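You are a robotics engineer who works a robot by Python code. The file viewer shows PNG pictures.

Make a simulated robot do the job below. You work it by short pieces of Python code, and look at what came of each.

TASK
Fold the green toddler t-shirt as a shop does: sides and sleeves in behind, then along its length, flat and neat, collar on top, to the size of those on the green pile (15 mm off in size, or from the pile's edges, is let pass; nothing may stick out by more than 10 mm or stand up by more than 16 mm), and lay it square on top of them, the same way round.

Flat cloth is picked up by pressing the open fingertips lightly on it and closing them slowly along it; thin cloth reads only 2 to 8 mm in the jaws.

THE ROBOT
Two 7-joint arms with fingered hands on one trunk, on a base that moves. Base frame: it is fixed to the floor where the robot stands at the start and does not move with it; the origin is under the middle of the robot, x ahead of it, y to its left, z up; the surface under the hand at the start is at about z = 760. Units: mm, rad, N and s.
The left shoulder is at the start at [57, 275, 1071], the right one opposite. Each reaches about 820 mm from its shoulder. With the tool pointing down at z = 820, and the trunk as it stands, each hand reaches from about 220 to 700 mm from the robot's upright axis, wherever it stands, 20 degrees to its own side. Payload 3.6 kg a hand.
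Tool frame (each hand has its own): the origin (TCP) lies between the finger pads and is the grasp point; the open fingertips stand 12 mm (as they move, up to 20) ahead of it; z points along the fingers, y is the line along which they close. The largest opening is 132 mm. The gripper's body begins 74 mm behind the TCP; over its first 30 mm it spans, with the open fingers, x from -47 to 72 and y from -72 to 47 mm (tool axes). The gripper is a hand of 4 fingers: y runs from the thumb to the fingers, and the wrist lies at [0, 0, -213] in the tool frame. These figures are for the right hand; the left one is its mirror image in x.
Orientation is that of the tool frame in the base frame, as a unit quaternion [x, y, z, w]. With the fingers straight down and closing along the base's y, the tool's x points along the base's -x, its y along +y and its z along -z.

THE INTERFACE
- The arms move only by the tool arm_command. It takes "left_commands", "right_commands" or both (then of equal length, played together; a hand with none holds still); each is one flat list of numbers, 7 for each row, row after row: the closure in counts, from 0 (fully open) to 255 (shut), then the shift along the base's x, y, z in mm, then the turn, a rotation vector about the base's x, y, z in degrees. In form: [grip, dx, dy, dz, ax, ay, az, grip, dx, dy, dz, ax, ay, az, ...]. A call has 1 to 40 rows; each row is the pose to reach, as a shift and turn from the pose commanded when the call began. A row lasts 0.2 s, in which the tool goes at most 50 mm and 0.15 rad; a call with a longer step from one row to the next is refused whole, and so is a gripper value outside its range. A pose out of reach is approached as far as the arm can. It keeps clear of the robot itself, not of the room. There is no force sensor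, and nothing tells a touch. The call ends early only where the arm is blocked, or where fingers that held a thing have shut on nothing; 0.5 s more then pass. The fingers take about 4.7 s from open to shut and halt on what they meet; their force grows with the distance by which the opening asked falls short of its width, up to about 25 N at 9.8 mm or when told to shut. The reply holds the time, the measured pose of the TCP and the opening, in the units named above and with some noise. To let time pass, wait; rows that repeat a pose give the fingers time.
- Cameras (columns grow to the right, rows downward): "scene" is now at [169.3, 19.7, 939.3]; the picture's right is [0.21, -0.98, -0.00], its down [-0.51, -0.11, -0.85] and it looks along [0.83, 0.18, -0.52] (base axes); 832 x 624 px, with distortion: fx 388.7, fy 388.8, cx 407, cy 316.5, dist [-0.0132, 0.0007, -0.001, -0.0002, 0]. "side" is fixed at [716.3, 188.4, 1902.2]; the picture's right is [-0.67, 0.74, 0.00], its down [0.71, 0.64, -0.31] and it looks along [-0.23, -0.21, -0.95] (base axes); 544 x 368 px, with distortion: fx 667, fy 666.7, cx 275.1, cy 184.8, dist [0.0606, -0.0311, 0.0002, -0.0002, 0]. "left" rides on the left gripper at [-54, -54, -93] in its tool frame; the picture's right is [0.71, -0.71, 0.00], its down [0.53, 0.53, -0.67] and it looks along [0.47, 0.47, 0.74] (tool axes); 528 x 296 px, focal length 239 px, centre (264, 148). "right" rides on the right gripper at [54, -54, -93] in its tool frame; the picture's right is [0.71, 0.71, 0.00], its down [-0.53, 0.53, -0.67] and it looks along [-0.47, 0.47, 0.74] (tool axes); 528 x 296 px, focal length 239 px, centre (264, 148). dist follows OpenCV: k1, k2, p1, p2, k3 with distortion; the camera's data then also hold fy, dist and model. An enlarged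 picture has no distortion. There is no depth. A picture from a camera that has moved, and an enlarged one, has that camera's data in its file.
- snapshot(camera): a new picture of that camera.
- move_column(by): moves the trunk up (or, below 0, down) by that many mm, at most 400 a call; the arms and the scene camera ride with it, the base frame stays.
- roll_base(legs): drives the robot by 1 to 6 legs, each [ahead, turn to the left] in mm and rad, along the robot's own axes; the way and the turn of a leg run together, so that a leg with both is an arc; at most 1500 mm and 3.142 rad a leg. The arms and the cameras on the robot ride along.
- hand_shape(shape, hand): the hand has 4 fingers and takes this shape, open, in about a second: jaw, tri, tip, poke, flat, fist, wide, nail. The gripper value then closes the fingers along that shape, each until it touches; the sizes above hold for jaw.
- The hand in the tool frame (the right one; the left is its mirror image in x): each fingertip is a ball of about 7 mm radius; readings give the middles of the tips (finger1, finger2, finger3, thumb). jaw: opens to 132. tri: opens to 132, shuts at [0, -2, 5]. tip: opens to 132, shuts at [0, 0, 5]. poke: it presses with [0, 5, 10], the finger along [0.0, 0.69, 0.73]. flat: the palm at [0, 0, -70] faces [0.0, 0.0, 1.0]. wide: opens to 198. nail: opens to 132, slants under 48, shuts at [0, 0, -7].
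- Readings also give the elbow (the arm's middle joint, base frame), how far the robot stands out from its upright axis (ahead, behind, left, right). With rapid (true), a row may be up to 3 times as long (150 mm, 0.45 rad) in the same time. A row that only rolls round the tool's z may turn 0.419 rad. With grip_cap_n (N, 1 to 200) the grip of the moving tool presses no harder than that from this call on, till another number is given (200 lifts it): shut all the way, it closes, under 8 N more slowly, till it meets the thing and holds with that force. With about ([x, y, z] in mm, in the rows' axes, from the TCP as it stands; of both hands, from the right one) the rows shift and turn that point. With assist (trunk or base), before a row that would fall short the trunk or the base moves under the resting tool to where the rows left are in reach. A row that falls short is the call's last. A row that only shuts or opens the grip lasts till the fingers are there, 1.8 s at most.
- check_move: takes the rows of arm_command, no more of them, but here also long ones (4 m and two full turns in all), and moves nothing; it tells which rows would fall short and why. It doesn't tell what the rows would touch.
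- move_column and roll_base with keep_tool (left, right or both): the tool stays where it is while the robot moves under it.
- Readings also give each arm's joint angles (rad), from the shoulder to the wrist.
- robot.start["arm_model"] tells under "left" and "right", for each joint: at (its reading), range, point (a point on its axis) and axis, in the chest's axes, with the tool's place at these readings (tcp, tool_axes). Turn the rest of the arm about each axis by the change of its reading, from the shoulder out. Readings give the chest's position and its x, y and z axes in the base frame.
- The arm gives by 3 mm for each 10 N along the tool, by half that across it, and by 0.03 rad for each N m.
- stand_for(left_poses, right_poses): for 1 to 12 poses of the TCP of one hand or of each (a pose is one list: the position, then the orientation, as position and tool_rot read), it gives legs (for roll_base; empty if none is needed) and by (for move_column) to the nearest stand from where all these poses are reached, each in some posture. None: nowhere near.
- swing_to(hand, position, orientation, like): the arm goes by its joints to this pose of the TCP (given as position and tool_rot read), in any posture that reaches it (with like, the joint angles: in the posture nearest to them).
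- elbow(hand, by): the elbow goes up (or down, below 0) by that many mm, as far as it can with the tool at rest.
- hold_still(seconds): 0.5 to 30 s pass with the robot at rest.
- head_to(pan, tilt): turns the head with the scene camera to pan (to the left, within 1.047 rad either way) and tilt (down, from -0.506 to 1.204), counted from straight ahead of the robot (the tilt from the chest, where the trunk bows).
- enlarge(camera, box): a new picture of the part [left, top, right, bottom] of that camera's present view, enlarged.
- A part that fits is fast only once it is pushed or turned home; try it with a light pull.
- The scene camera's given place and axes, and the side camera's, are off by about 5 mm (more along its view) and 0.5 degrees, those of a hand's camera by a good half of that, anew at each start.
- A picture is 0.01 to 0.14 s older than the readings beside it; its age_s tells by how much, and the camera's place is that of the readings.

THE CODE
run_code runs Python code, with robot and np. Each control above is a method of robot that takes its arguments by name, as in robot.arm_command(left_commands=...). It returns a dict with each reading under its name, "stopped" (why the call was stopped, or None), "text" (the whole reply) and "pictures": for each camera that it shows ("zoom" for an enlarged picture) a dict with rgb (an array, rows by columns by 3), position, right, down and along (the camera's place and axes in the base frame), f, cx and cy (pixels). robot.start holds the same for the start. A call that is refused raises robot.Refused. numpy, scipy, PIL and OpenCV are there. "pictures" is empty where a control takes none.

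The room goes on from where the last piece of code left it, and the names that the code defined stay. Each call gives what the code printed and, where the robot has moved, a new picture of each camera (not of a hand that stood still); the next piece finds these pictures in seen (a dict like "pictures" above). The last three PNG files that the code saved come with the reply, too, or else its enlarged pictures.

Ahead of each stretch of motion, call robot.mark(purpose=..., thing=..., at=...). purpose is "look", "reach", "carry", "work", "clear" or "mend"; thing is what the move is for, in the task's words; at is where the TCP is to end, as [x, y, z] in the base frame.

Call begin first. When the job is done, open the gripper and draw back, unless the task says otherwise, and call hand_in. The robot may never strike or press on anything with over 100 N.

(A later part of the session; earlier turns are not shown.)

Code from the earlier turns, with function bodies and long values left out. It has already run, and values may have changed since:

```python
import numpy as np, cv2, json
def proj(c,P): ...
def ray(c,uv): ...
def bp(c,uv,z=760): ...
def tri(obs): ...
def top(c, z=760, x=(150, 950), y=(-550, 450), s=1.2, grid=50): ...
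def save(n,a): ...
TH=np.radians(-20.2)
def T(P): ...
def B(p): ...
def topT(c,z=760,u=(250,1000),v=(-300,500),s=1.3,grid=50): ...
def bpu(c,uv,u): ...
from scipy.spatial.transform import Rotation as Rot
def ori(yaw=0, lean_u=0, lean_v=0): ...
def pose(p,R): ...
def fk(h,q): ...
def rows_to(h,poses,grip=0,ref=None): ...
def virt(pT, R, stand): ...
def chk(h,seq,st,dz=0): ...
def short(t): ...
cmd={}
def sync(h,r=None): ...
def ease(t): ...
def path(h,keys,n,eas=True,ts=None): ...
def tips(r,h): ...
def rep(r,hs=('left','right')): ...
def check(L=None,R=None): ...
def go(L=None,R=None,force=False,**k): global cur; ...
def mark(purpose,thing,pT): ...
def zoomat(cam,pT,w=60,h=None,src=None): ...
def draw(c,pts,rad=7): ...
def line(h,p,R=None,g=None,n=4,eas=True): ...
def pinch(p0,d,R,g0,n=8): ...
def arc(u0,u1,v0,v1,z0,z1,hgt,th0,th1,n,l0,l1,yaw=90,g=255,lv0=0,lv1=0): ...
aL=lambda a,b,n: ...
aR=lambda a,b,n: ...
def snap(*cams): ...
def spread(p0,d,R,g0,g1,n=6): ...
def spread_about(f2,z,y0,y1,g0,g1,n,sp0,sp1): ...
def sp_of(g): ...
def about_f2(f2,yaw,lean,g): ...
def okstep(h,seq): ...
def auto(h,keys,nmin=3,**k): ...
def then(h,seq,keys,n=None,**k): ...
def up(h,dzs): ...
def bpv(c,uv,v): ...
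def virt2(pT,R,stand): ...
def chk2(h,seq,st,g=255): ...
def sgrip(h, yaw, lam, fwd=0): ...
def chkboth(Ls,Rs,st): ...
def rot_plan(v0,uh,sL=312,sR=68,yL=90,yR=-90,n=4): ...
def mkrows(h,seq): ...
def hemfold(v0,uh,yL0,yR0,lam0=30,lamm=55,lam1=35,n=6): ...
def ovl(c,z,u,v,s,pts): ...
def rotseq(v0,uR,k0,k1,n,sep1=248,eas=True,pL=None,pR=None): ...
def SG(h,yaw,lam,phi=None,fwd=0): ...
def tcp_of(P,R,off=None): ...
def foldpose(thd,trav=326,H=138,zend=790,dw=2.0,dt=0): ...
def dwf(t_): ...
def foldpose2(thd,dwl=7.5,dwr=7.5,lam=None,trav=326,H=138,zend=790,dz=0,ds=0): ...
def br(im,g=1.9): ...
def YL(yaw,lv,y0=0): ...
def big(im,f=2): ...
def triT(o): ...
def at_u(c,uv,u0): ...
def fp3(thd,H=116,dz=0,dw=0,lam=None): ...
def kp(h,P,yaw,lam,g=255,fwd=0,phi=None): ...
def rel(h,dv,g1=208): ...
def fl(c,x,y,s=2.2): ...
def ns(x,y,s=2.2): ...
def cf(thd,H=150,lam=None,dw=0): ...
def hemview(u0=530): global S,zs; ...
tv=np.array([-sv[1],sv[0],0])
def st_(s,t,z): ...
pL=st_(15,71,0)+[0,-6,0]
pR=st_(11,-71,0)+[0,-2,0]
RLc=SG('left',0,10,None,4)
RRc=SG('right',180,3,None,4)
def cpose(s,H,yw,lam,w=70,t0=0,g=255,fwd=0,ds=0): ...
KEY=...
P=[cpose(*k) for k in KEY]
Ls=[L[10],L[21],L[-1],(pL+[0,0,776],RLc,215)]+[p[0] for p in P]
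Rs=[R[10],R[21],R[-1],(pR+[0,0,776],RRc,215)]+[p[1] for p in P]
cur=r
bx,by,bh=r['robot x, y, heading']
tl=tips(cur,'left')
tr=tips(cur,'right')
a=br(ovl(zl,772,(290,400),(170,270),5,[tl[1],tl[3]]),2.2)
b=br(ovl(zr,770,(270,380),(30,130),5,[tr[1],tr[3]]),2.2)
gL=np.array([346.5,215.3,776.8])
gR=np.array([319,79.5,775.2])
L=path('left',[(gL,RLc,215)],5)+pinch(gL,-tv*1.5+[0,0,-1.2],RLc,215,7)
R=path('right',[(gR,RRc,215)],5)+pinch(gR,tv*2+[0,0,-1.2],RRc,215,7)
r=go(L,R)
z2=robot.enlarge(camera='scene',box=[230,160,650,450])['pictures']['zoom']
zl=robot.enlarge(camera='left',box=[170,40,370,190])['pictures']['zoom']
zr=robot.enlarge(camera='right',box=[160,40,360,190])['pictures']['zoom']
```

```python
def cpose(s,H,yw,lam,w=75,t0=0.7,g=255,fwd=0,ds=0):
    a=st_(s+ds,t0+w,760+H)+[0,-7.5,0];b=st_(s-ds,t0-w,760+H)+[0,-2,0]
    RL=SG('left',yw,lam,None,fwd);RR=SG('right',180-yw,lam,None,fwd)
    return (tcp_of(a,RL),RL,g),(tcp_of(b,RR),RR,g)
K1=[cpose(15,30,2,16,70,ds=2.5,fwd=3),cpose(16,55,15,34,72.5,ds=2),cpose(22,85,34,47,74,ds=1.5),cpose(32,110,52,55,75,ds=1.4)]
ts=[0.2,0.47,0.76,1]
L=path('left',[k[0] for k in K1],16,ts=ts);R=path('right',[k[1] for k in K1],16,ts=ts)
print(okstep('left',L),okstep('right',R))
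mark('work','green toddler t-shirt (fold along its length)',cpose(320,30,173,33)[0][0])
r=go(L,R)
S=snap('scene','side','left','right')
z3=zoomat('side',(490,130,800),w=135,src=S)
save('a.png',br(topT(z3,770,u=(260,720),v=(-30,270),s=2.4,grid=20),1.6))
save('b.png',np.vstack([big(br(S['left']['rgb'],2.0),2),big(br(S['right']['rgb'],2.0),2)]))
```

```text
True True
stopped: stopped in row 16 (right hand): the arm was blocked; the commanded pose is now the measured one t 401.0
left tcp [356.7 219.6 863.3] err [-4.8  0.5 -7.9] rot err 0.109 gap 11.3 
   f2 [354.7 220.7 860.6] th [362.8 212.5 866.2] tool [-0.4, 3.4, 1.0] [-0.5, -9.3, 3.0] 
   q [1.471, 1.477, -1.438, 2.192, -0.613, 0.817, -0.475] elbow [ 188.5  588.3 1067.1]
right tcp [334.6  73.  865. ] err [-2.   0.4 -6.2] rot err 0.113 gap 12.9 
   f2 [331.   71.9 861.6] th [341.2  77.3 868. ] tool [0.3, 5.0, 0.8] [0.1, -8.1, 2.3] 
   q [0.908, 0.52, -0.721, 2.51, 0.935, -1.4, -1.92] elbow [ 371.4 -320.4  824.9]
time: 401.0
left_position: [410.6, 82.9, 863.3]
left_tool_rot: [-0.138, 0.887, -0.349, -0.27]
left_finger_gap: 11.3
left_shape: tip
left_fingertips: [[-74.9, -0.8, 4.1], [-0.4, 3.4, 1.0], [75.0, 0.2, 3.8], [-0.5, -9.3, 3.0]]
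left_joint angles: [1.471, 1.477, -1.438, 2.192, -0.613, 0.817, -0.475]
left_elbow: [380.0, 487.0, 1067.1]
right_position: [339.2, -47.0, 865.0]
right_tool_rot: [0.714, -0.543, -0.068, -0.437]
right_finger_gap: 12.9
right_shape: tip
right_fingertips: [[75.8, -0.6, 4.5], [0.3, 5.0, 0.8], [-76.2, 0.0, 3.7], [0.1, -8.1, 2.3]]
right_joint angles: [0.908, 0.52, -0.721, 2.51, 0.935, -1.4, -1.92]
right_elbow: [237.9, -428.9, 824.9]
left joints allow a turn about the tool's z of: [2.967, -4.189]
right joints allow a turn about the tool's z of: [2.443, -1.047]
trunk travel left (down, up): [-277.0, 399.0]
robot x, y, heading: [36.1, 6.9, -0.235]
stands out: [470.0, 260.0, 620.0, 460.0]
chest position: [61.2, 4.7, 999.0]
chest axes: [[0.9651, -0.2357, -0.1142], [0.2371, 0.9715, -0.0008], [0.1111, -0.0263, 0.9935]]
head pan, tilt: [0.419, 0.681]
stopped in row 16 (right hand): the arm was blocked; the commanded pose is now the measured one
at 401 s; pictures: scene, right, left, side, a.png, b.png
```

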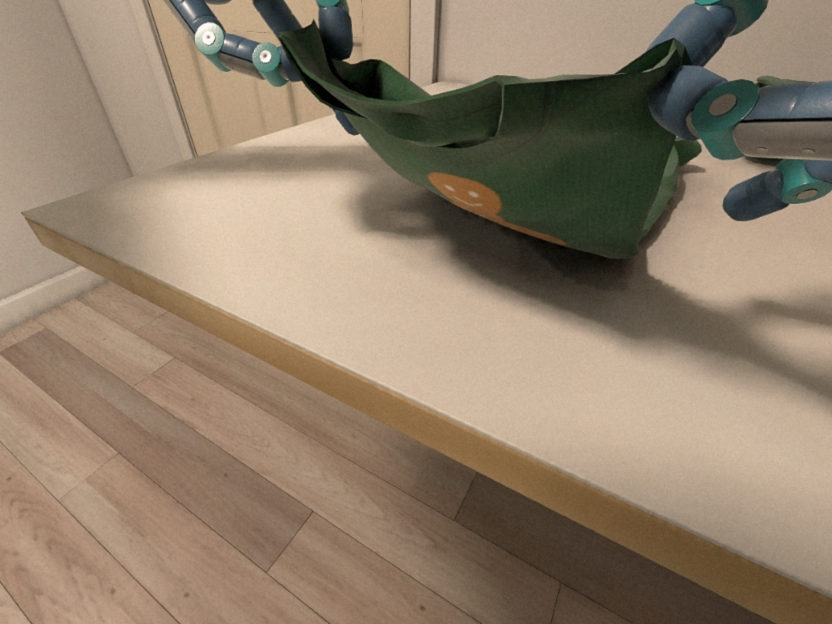

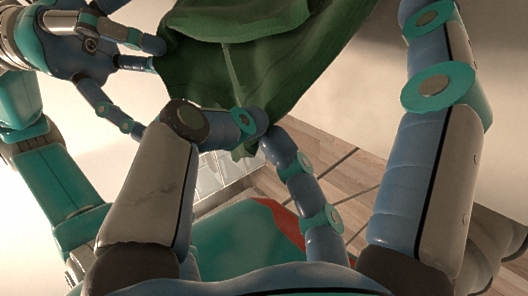

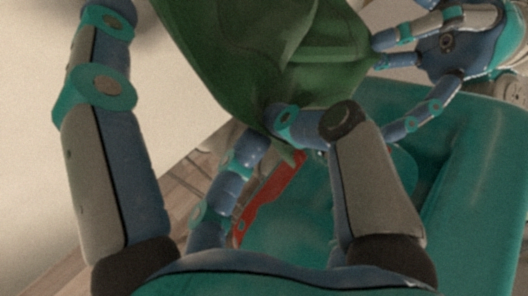

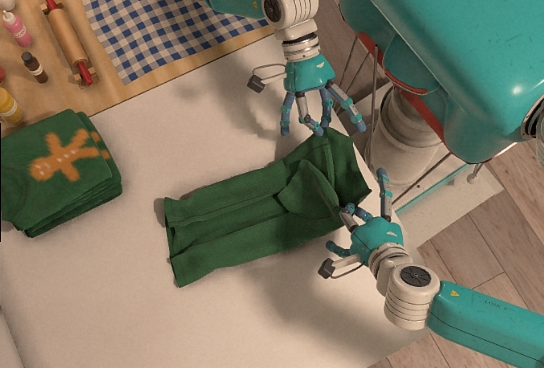

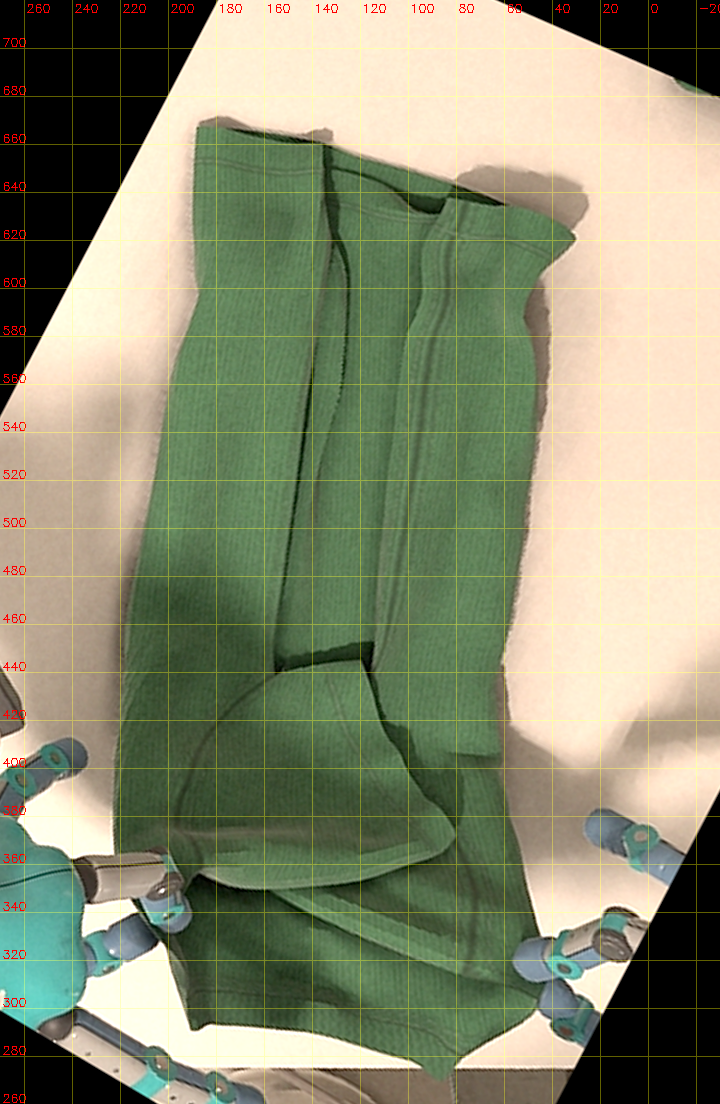

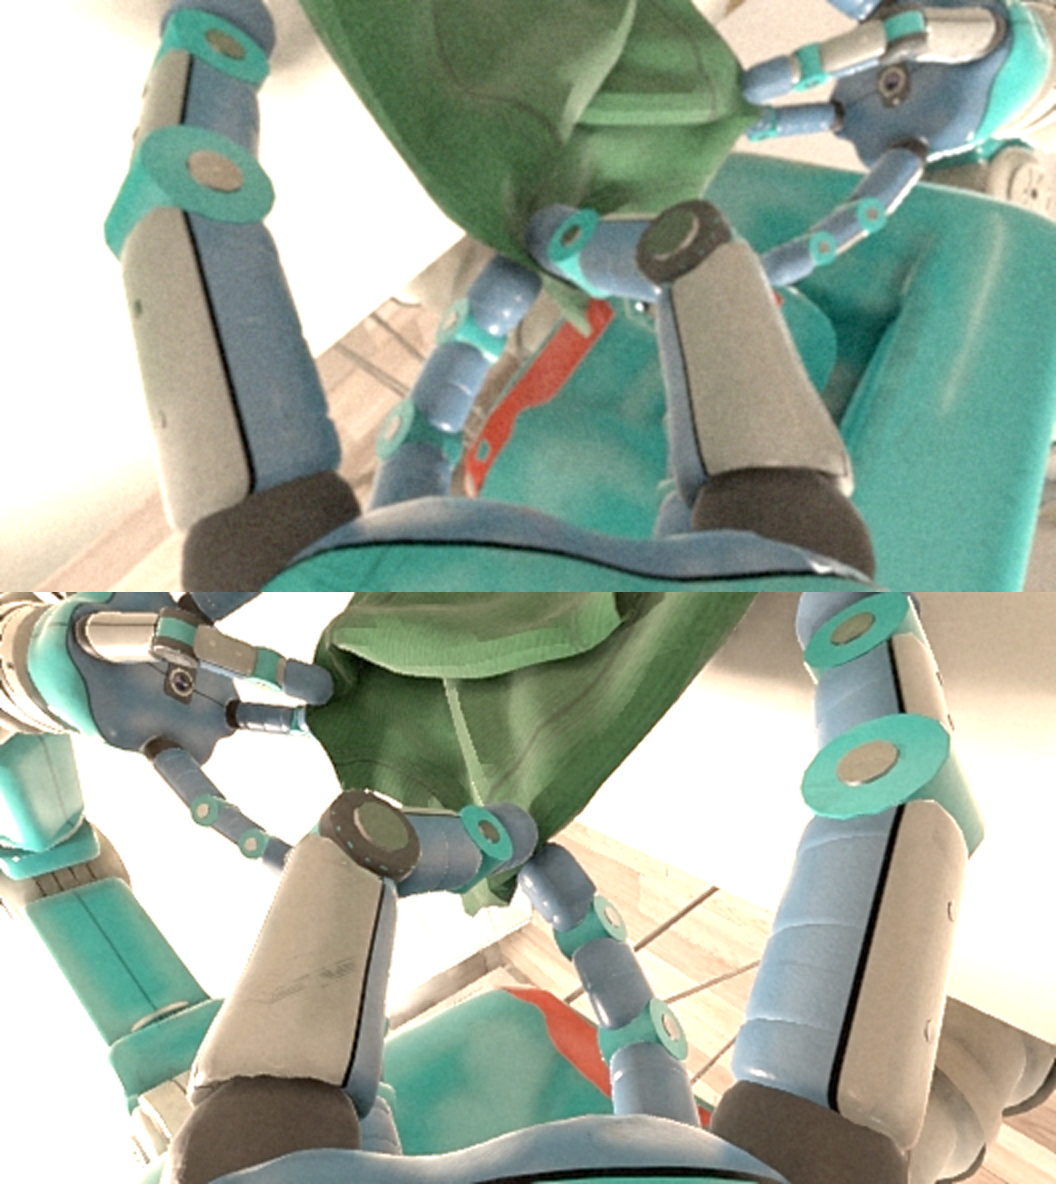

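```python
sync('left');sync('right')
AM=robot.start['arm_model']
print(AM['right'])
zz=robot.enlarge(camera='side',box=[0,0,330,223])['pictures']['zoom']
s0=robot.start['pictures']['side']['rgb'][:223,:330]
save('a.png',np.hstack([cv2.resize(s0,zz['rgb'].shape[1::-1],interpolation=cv2.INTER_CUBIC),zz['rgb']]))
```

```text
{'at': [1.79821, 0.93742, -1.28561, 1.55945, 1.85686, -1.6907, -0.54751], 'range': [[-1.15192, 2.96706], [-0.40143, 2.56563], [-2.56563, 2.56563], [0.03491, 2.51327], [-2.86234, 2.86234], [-2.00713, 2.00713], [-3.00197, 3.00197]], 'point': [[18.8, -214.6, 1.4], [38.4, -275.3, 25.0], [111.6, -323.5, 57.7], [296.9, -411.1, 138.7], [365.8, -348.0, 163.8], [464.0, -181.6, 195.4], [468.7, -181.7, 140.6]], 'axis': [[-0.0003, -0.9553, 0.2955], [0.2264, -0.2879, -0.9305], [0.7826, -0.515, 0.3498], [-0.3805, 0.0491, 0.9235], [0.5017, 0.8499, 0.1615], [0.8527, -0.5173, 0.0733], [0.0848, -0.0014, -0.9964]], 'slides': [False, False, False, False, False, False, False], 'tcp': [482.1, -181.9, -16.7], 'tool_axes': [[-0.9964, -0.0038, -0.0848], [-0.0037, 1.0, -0.0017], [0.0848, -0.0014, -0.9964]]}
at 401 s; pictures: a.png
```

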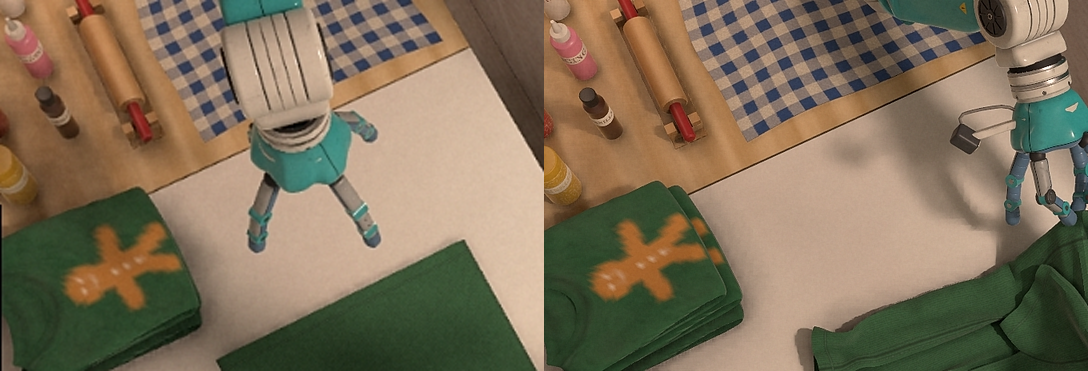

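```python
from scipy.optimize import least_squares
def fk(h,q,r=None):
    r=r or cur;m=AM[h];Rm=np.eye(3);t=np.zeros(3);pts=[]
    for i in range(7):
        p=np.array(m['point'][i]);a=np.array(m['axis'][i]);a=a/np.linalg.norm(a)
        pts.append(Rm@p+t)
        Ri=Rot.from_rotvec(a*(q[i]-m['at'][i])).as_matrix()
        t=Rm@(p-Ri@p)+t;Rm=Rm@Ri
    C=np.array(r['chest axes']).T;c0=np.array(r['chest position'])
    P=C@(Rm@np.array(m['tcp'])+t)+c0;Rt=C@Rm@np.array(m['tool_axes']).T
    return T(P),Rot.from_matrix(Rt),T(np.array([C@x+c0 for x in pts]))
for h in ('left','right'):
    p,R_,pts=fk(h,cur[h+'_joint angles']);print(p-T(cur[h+'_position']),(R_*Rot.from_quat(cur[h+'_tool_rot']).inv()).magnitude(),pts[3],pts[1])
def ik(h,p,R_,q0,ez=None):
    def f(q):
        a,b,pts=fk(h,q);e=np.r_[a-p,(b*R_.inv()).as_rotvec()*200,(q-q0)*0.5]
        return e if ez is None else np.r_[e,(pts[3][2]-ez)*0.5]
    s=least_squares(f,q0);return s.x,fk(h,s.x)[2][3],np.linalg.norm(f(s.x)[:6])
q0=np.array(cur['right_joint angles'])
np.set_printoptions(precision=2,suppress=True)
for k in [(29,104,47,53),(32,110,52,42),(32,110,52,35),(50,125,60,42),(95,150,75,50),(95,150,75,60),(165,162,95,60)]:
    p,R_,g=cpose(*k)[1];print(k)
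    for ez in (830,900,980,1060,1120):
        q,e,err=ik('right',p,R_,q0,ez);print('   ',q,e.round(),round(err,1))
```

```text
[-0.6  0.5  2. ] 0.0027723037790490577 [ 186.9  589.1 1067.4] [  64.9  305.7 1013. ]
[-0.5 -0.1  1.6] 0.0021795539613701817 [ 370.4 -319.8  825.6] [ 122.7 -249.  1004. ]
(29, 104, 47, 53)
    [ 0.91  0.55 -0.74  2.51  0.93 -1.36 -1.89] [ 372. -326.  830.] 0.0
    [ 1.11  0.73 -0.93  2.52  0.92 -1.13 -1.71] [ 400. -354.  900.] 0.0
    [ 1.37  0.86 -1.19  2.53  0.85 -0.91 -1.5 ] [ 415. -365.  980.] 0.0
    [ 1.67  0.93 -1.49  2.53  0.69 -0.71 -1.21] [ 417. -356. 1060.] 0.0
    [ 1.91  0.92 -1.74  2.53  0.47 -0.58 -0.9 ] [ 410. -336. 1120.] 0.0
(32, 110, 52, 42)
    [ 0.99  0.36 -0.64  2.43  1.04 -1.7  -1.82] [ 383. -267.  830.] 0.0
    [ 1.17  0.58 -0.82  2.44  1.11 -1.43 -1.67] [ 413. -309.  900.] 0.0
    [ 1.4   0.75 -1.05  2.44  1.14 -1.16 -1.53] [ 427. -332.  980.] 0.0
    [ 1.67  0.86 -1.31  2.45  1.13 -0.9  -1.39] [ 425. -335. 1060.] 0.0
    [ 1.9   0.89 -1.55  2.45  1.07 -0.7  -1.25] [ 413. -326. 1120.] 0.0
(32, 110, 52, 35)
    [ 1.02  0.25 -0.6   2.36  1.06 -1.9  -1.82] [ 383. -230.  830.] 0.0
    [ 1.21  0.49 -0.78  2.37  1.18 -1.6  -1.67] [ 418. -278.  900.] 0.0
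    [ 1.43  0.67 -1.    2.38  1.26 -1.31 -1.57] [ 433. -306.  980.] 0.0
    [ 1.68  0.79 -1.25  2.39  1.29 -1.03 -1.48] [ 430. -315. 1060.] 0.0
    [ 1.9   0.83 -1.47  2.39  1.3  -0.82 -1.4 ] [ 417. -311. 1120.] 0.0
(50, 125, 60, 42)
    [ 0.99  0.33 -0.55  2.38  1.08 -1.76 -1.74] [ 383. -259.  830.] 0.0
    [ 1.17  0.58 -0.74  2.39  1.18 -1.46 -1.6 ] [ 413. -309.  900.] 0.0
    [ 1.39  0.77 -0.97  2.4   1.23 -1.17 -1.48] [ 425. -338.  980.] 0.0
    [ 1.65  0.89 -1.25  2.4   1.24 -0.9  -1.37] [ 421. -347. 1060.] 0.0
    [ 1.88  0.93 -1.5   2.41  1.21 -0.7  -1.27] [ 408. -341. 1120.] 0.0
(95, 150, 75, 50)
    [ 0.95  0.41 -0.43  2.3   1.14 -1.6  -1.63] [ 381. -288.  830.] 0.0
    [ 1.11  0.68 -0.64  2.31  1.24 -1.29 -1.51] [ 403. -345.  900.] 0.0
    [ 1.33  0.89 -0.91  2.32  1.29 -0.99 -1.4 ] [ 410. -377.  980.] 0.0
    [ 1.61  1.02 -1.24  2.33  1.31 -0.71 -1.3 ] [ 404. -386. 1060.] 0.0
    [ 1.86  1.06 -1.53  2.34  1.27 -0.5  -1.19] [ 392. -378. 1120.] 0.0
(95, 150, 75, 60)
    [ 0.88  0.57 -0.5   2.36  1.13 -1.27 -1.64] [ 367. -340.  830.] 0.0
    [ 1.05  0.8  -0.71  2.37  1.16 -1.   -1.5 ] [ 386. -383.  900.] 0.0
    [ 1.28  0.99 -1.    2.38  1.13 -0.72 -1.34] [ 395. -405.  980.] 0.0
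    [ 1.6   1.09 -1.36  2.39  0.99 -0.47 -1.09] [ 393. -405. 1060.] 0.0
    [ 1.87  1.1  -1.68  2.39  0.67 -0.31 -0.7 ] [ 386. -390. 1120.] 0.0
(165, 162, 95, 60)
    [ 0.9   0.52 -0.36  2.13  1.25 -1.33 -1.54] [ 372. -326.  830.] 0.0
    [ 1.04  0.79 -0.62  2.14  1.37 -1.01 -1.44] [ 387. -382.  900.] 0.0
    [ 1.27  1.   -0.93  2.15  1.46 -0.7  -1.38] [ 392. -410.  980.] 0.0
    [ 1.58  1.12 -1.33  2.16  1.55 -0.41 -1.34] [ 389. -412. 1060.] 0.0
    [ 1.87  1.13 -1.68  2.16  1.65 -0.19 -1.36] [ 382. -397. 1120.] 0.0
at 401 s; pictures: none, as the robot has not moved
```

```python
k=cpose(28,104,50,42,75,ds=1.4)
L=path('left',[k[0]],3);R=path('right',[k[1]],3)
print(okstep('left',L),okstep('right',R))
mark('mend','right elbow off the table',k[1][0])
r=go(L,R)
if r and not r['stopped']:
    r=robot.elbow(hand='right',by=200);cur=r;rep(r)
S=snap('scene','side','left','right')
save('b.png',np.vstack([big(br(S['left']['rgb'],2.0),2),big(br(S['right']['rgb'],2.0),2)]))
```

```text
True True
stopped: None t 403.2
left tcp [359.27 219.88 865.8 ] err [1.74 0.52 0.22] rot err 0.007 gap 11.3 
   f2 [357.13 221.38 863.37] th [365.73 212.69 867.37] tool [-0.4, 3.4, 1.0] [-0.5, -9.3, 3.0] 
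   q [1.625, 1.45, -1.497, 2.227, -0.801, 0.852, -0.176] elbow [ 199.47  578.35 1088.9 ]
right tcp [332.45  73.84 865.1 ] err [-0.17  0.33 -0.48] rot err 0.006 gap 12.9 
   f2 [328.57  72.33 862.2 ] th [339.41  78.26 866.81] tool [0.3, 5.0, 0.8] [0.1, -8.1, 2.3] 
   q [1.059, 0.452, -0.735, 2.443, 1.052, -1.593, -1.768] elbow [ 397.61 -283.97  856.2 ]
stopped: None t 404.8
left tcp [359.53 219.76 865.5 ] err [ 1.99  0.4  -0.08] rot err 0.007 gap 11.3 
   f2 [357.39 221.27 863.07] th [365.98 212.58 867.07] tool [-0.4, 3.4, 1.0] [-0.5, -9.3, 3.0] 
   q [1.618, 1.447, -1.503, 2.225, -0.805, 0.846, -0.18] elbow [ 199.53  578.48 1090.  ]
right tcp [332.48  72.89 864.9 ] err [-0.14 -0.62 -0.68] rot err 0.003 gap 12.9 
   f2 [328.59  71.41 862.01] th [339.45  77.29 866.62] tool [0.3, 5.0, 0.8] [0.1, -8.1, 2.3] 
   q [1.62, 0.827, -1.293, 2.468, 1.084, -0.944, -1.412] elbow [ 427.97 -331.73 1047.1 ]
at 405 s; pictures: scene, right, left, side, b.png
```

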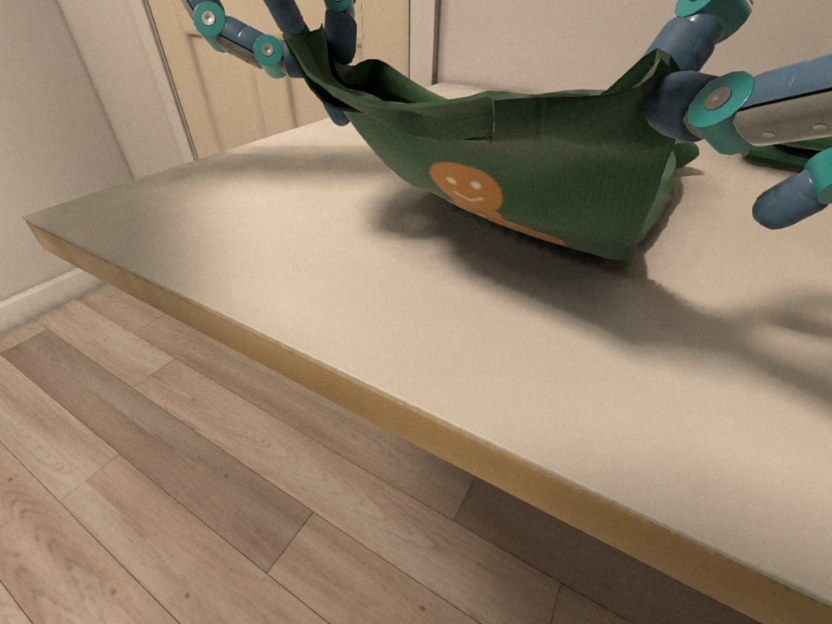

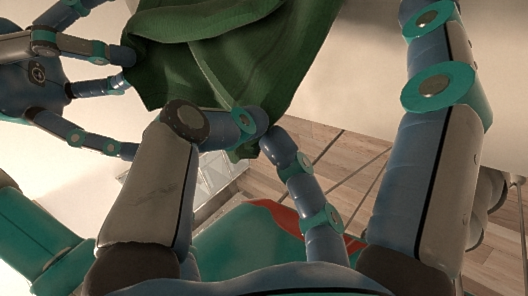

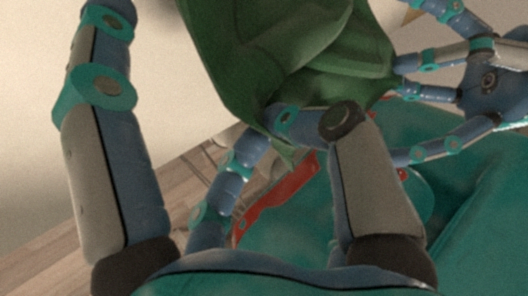

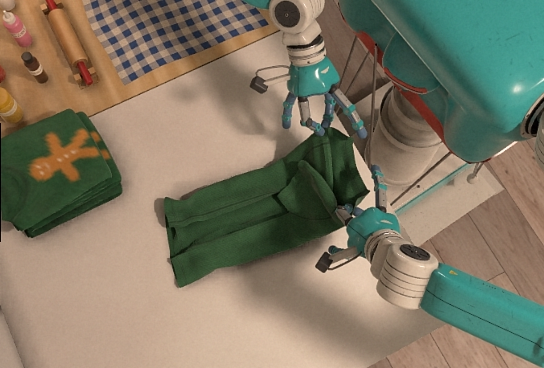

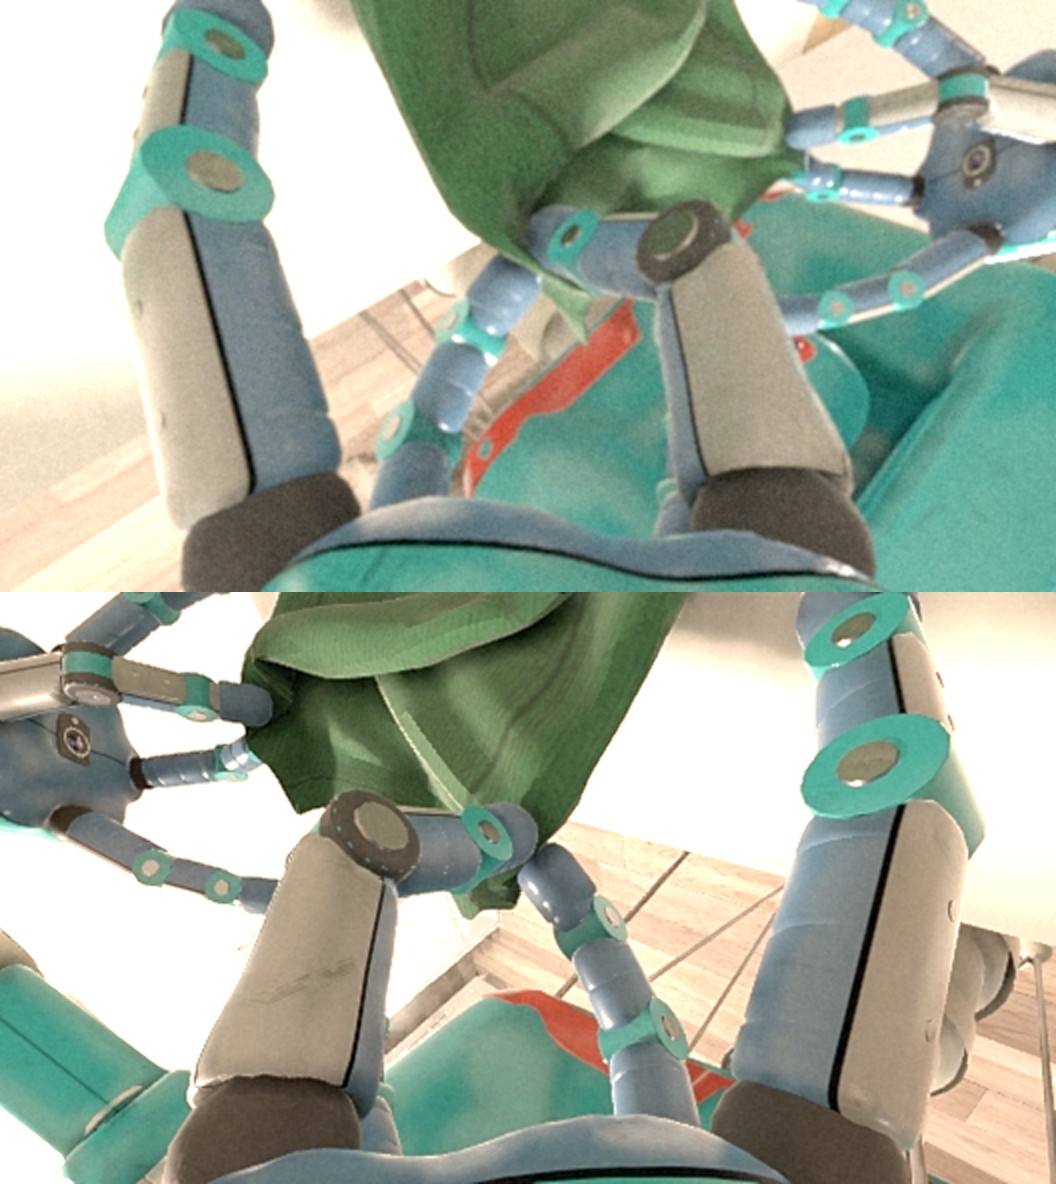

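```python
K2=[(75,136,73,44,77),(175,164,97,45,78),(262,114,121,45,78),(303,62,145,43,78),(310,52,156,41,78),(311,50,160,40,78)]
dss=[1.0,0.3,-0.5,-1.2,-1.4,-1.4]
P=[cpose(*k,ds=d) for k,d in zip(K2,dss)]
L=[p[0] for p in P];R=[p[1] for p in P]
for h,sq in (('left',L),('right',R)):
    prev=cmd[h];q=np.array(cur[h+'_joint angles'])
    for s_ in sq:
        q2,e,err=ik(h,s_[0],s_[1],q)
        print(h,round(np.linalg.norm(s_[0]-prev[0])),round((s_[1]*prev[1].inv()).magnitude(),3),q2,e.round(),'maxdq',np.abs(q2-q).max().round(2));prev=s_;q=q2
print(check(L,R))
```

```text
left 57 0.403 [ 1.71  1.36 -1.53  2.04 -0.67  0.93  0.14] [ 223.  562. 1102.] maxdq 0.32
left 103 0.419 [ 1.8   1.11 -1.58  1.58 -0.53  1.1   0.43] [ 285.  510. 1107.] maxdq 0.45
left 100 0.419 [ 1.74  0.81 -1.65  1.08 -0.46  1.21  0.64] [ 343.  442. 1070.] maxdq 0.5
left 66 0.42 [ 1.68  0.57 -1.72  0.69 -0.41  1.31  0.92] [ 369.  383. 1030.] maxdq 0.39
left 12 0.195 [ 1.68  0.51 -1.76  0.6  -0.4   1.34  1.09] [ 373.  366. 1024.] maxdq 0.17
left 2 0.072 [ 1.69  0.5  -1.77  0.59 -0.4   1.33  1.16] [ 374.  363. 1025.] maxdq 0.07
right 57 0.403 [ 1.59  0.93 -1.19  2.36  1.3  -0.88 -1.27] [ 416. -365. 1050.] maxdq 0.21
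right 105 0.419 [ 1.53  0.98 -1.09  2.04  1.63 -0.89 -1.35] [ 409. -383. 1043.] maxdq 0.33
right 101 0.419 [ 1.43  0.9  -1.11  1.71  1.74 -0.88 -1.31] [ 415. -371. 1006.] maxdq 0.32
right 67 0.42 [ 1.39  0.82 -1.16  1.5   1.79 -0.87 -1.09] [ 422. -351.  984.] maxdq 0.22
right 12 0.195 [ 1.41  0.79 -1.19  1.45  1.8  -0.89 -0.92] [ 425. -343.  986.] maxdq 0.17
right 2 0.072 [ 1.42  0.79 -1.21  1.44  1.8  -0.9  -0.85] [ 426. -340.  988.] maxdq 0.07
every row is in reach
at 405 s; pictures: scene, side
```

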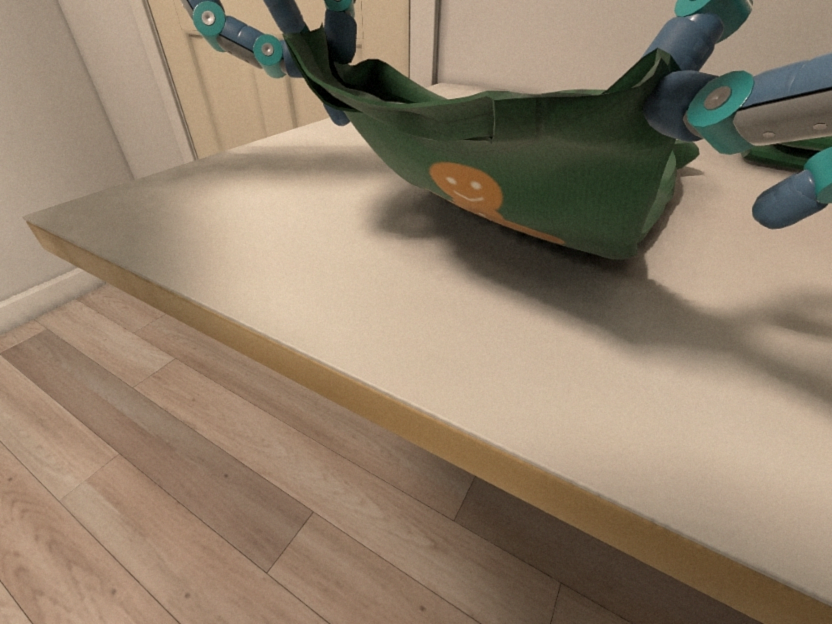

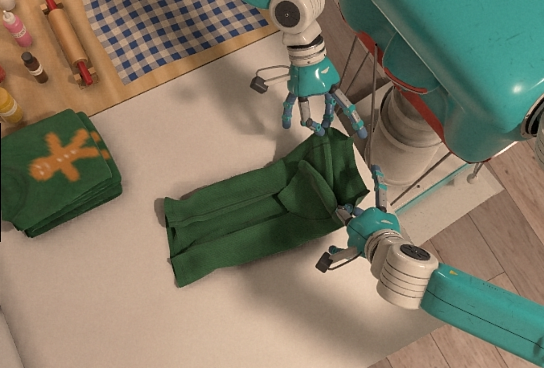

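```python
mark('work','green toddler t-shirt (fold along its length)',cpose(320,30,173,33)[0][0])
r=go(L,R,rapid=True)
S=snap('scene','side','left','right')
z3=zoomat('side',(560,120,800),w=110,src=S)
save('a.png',br(topT(z3,785,u=(420,720),v=(-10,260),s=3.4,grid=20),1.7))
z2=robot.enlarge(camera='scene',box=[400,50,760,320])['pictures']['zoom']
save('c.png',big(br(z2['rgb'],1.7),1.3))
save('b.png',np.vstack([big(br(np.ascontiguousarray(S['left']['rgb'][::-1,::-1]),2.2),2),big(br(np.ascontiguousarray(S['right']['rgb'][::-1,::-1]),2.2),2)]))
```

```text
stopped: None t 407.7
left tcp [636.5  181.44 811.9 ] err [ 1.2  -0.01 -0.04] rot err 0.007 gap 11.3 
   f2 [635.35 179.3  814.5 ] th [639.47 184.49 803.21] tool [0.4, 3.5, -0.5] [-0.5, -8.6, 4.4] 
   q [1.702, 0.515, -1.791, 0.611, -0.379, 1.325, 1.161] elbow [ 373.77  365.54 1027.  ]
right tcp [615.03  28.95 811.7 ] err [-0.15 -0.73 -0.24] rot err 0.003 gap 12.9 
   f2 [613.64  33.23 814.04] th [617.04  24.23 805.02] tool [0.3, 5.0, 0.8] [0.1, -8.1, 2.3] 
   q [1.454, 0.806, -1.248, 1.45, 1.838, -0.874, -0.848] elbow [ 426.2  -341.97  995.1 ]
at 408 s; pictures: scene, right, left, side, a.png, c.png, b.png
```

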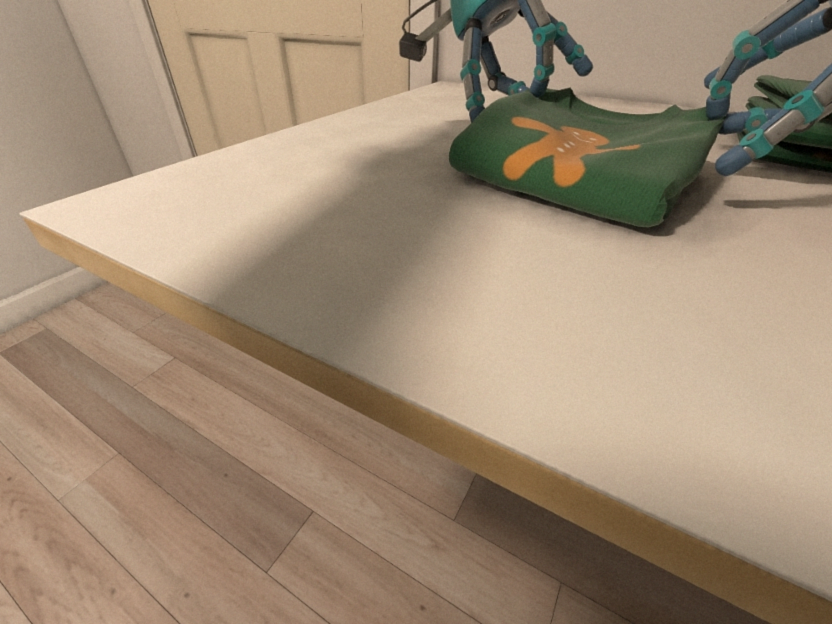

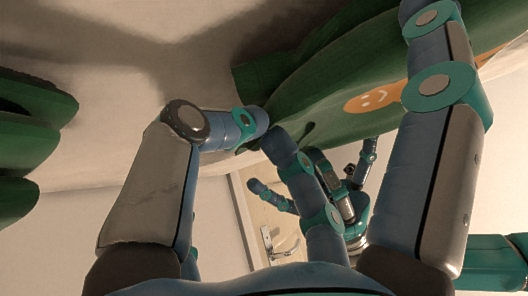

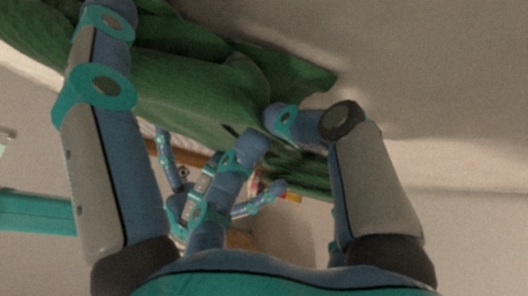

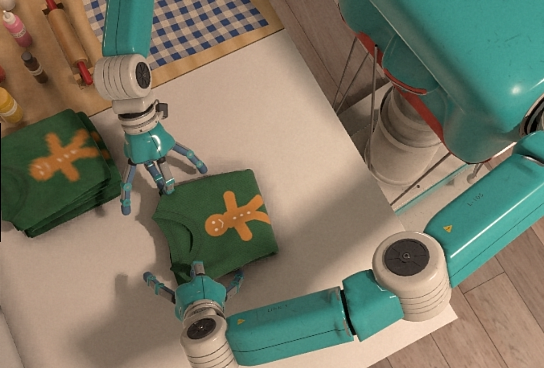

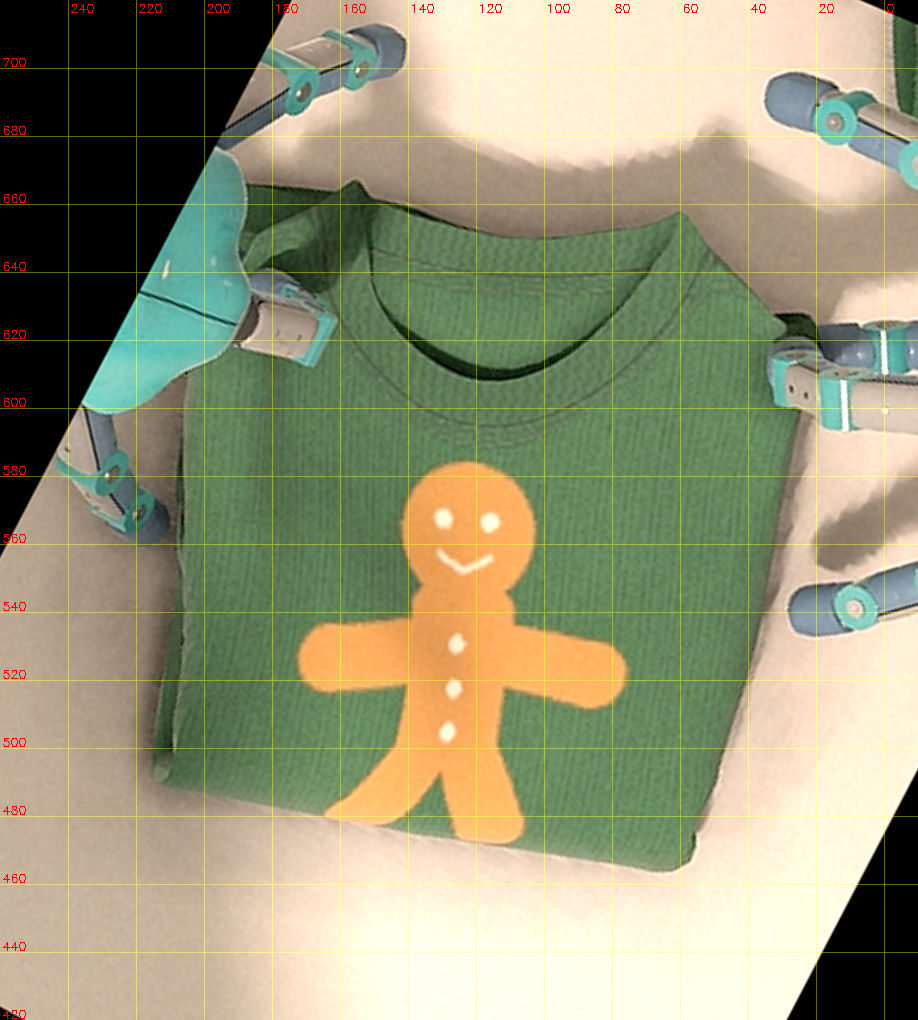

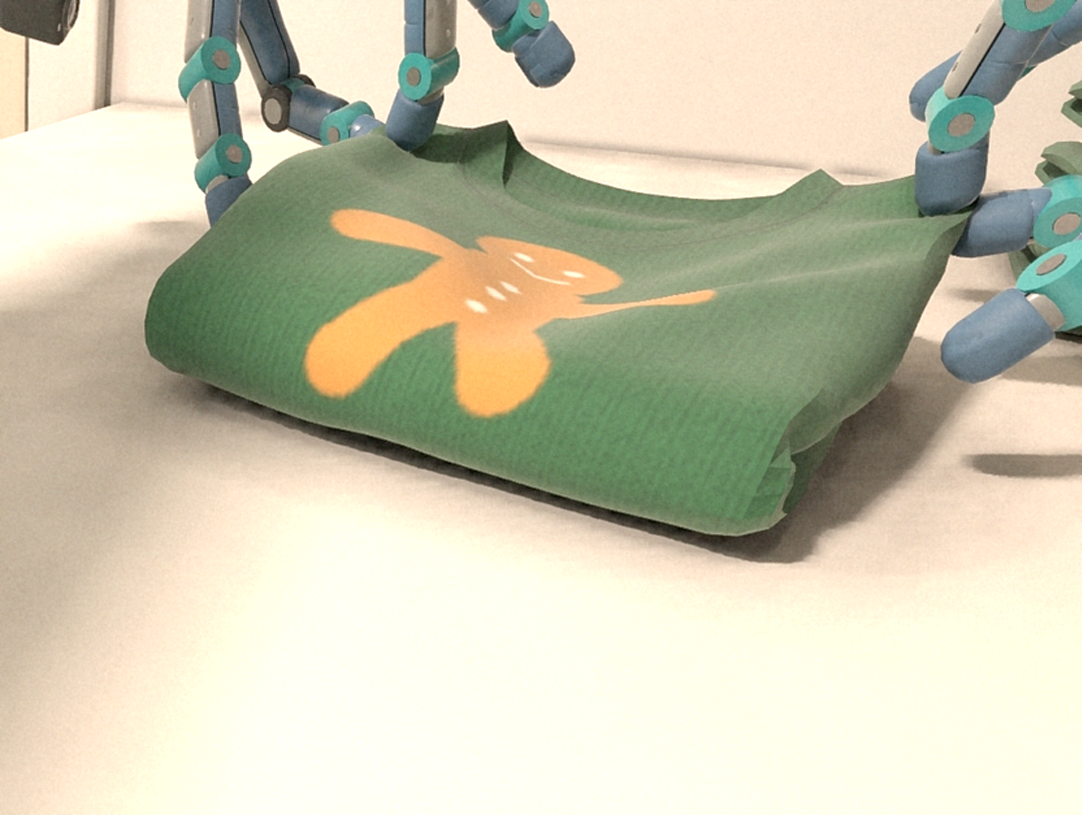

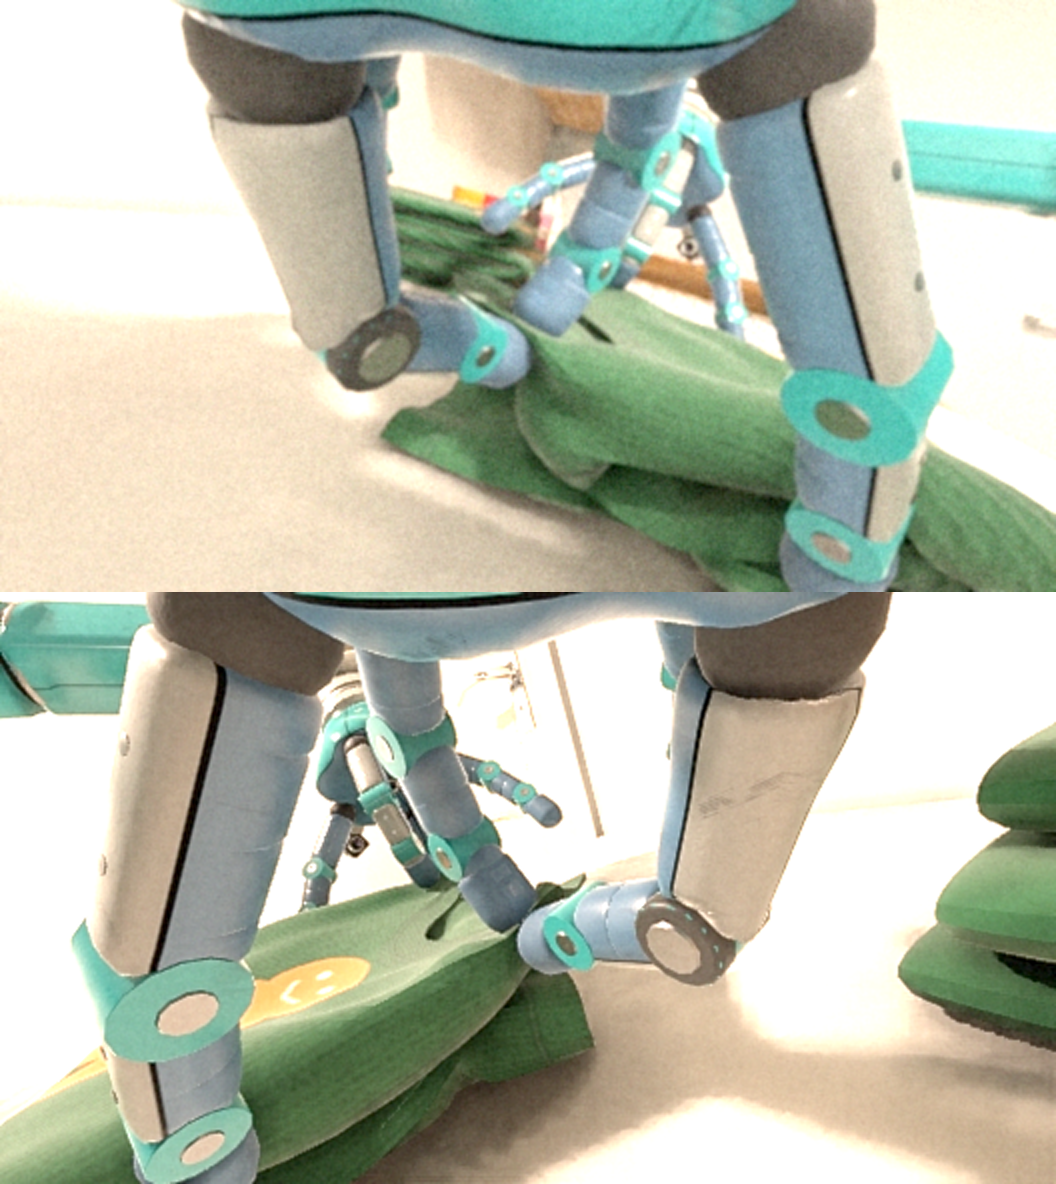

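```python
zl=robot.enlarge(camera='left',box=[100,0,380,157])['pictures']['zoom']
zr=robot.enlarge(camera='right',box=[200,0,480,157])['pictures']['zoom']
save('a.png',big(br(np.ascontiguousarray(zl['rgb'][::-1,::-1]),2.6),2.2))
save('b.png',big(br(np.ascontiguousarray(zr['rgb'][::-1,::-1]),2.8),2.2))
zs=zoomat('side',(580,195,790),w=55,src=S)
save('c.png',big(br(zs['rgb'],2.3),2.2))
print(T(zl['position']),T(zr['position']))
```

```text
[620.53 297.25 838.6 ] [567.42 -77.97 838.4 ]
at 408 s; pictures: a.png, b.png, c.png
```

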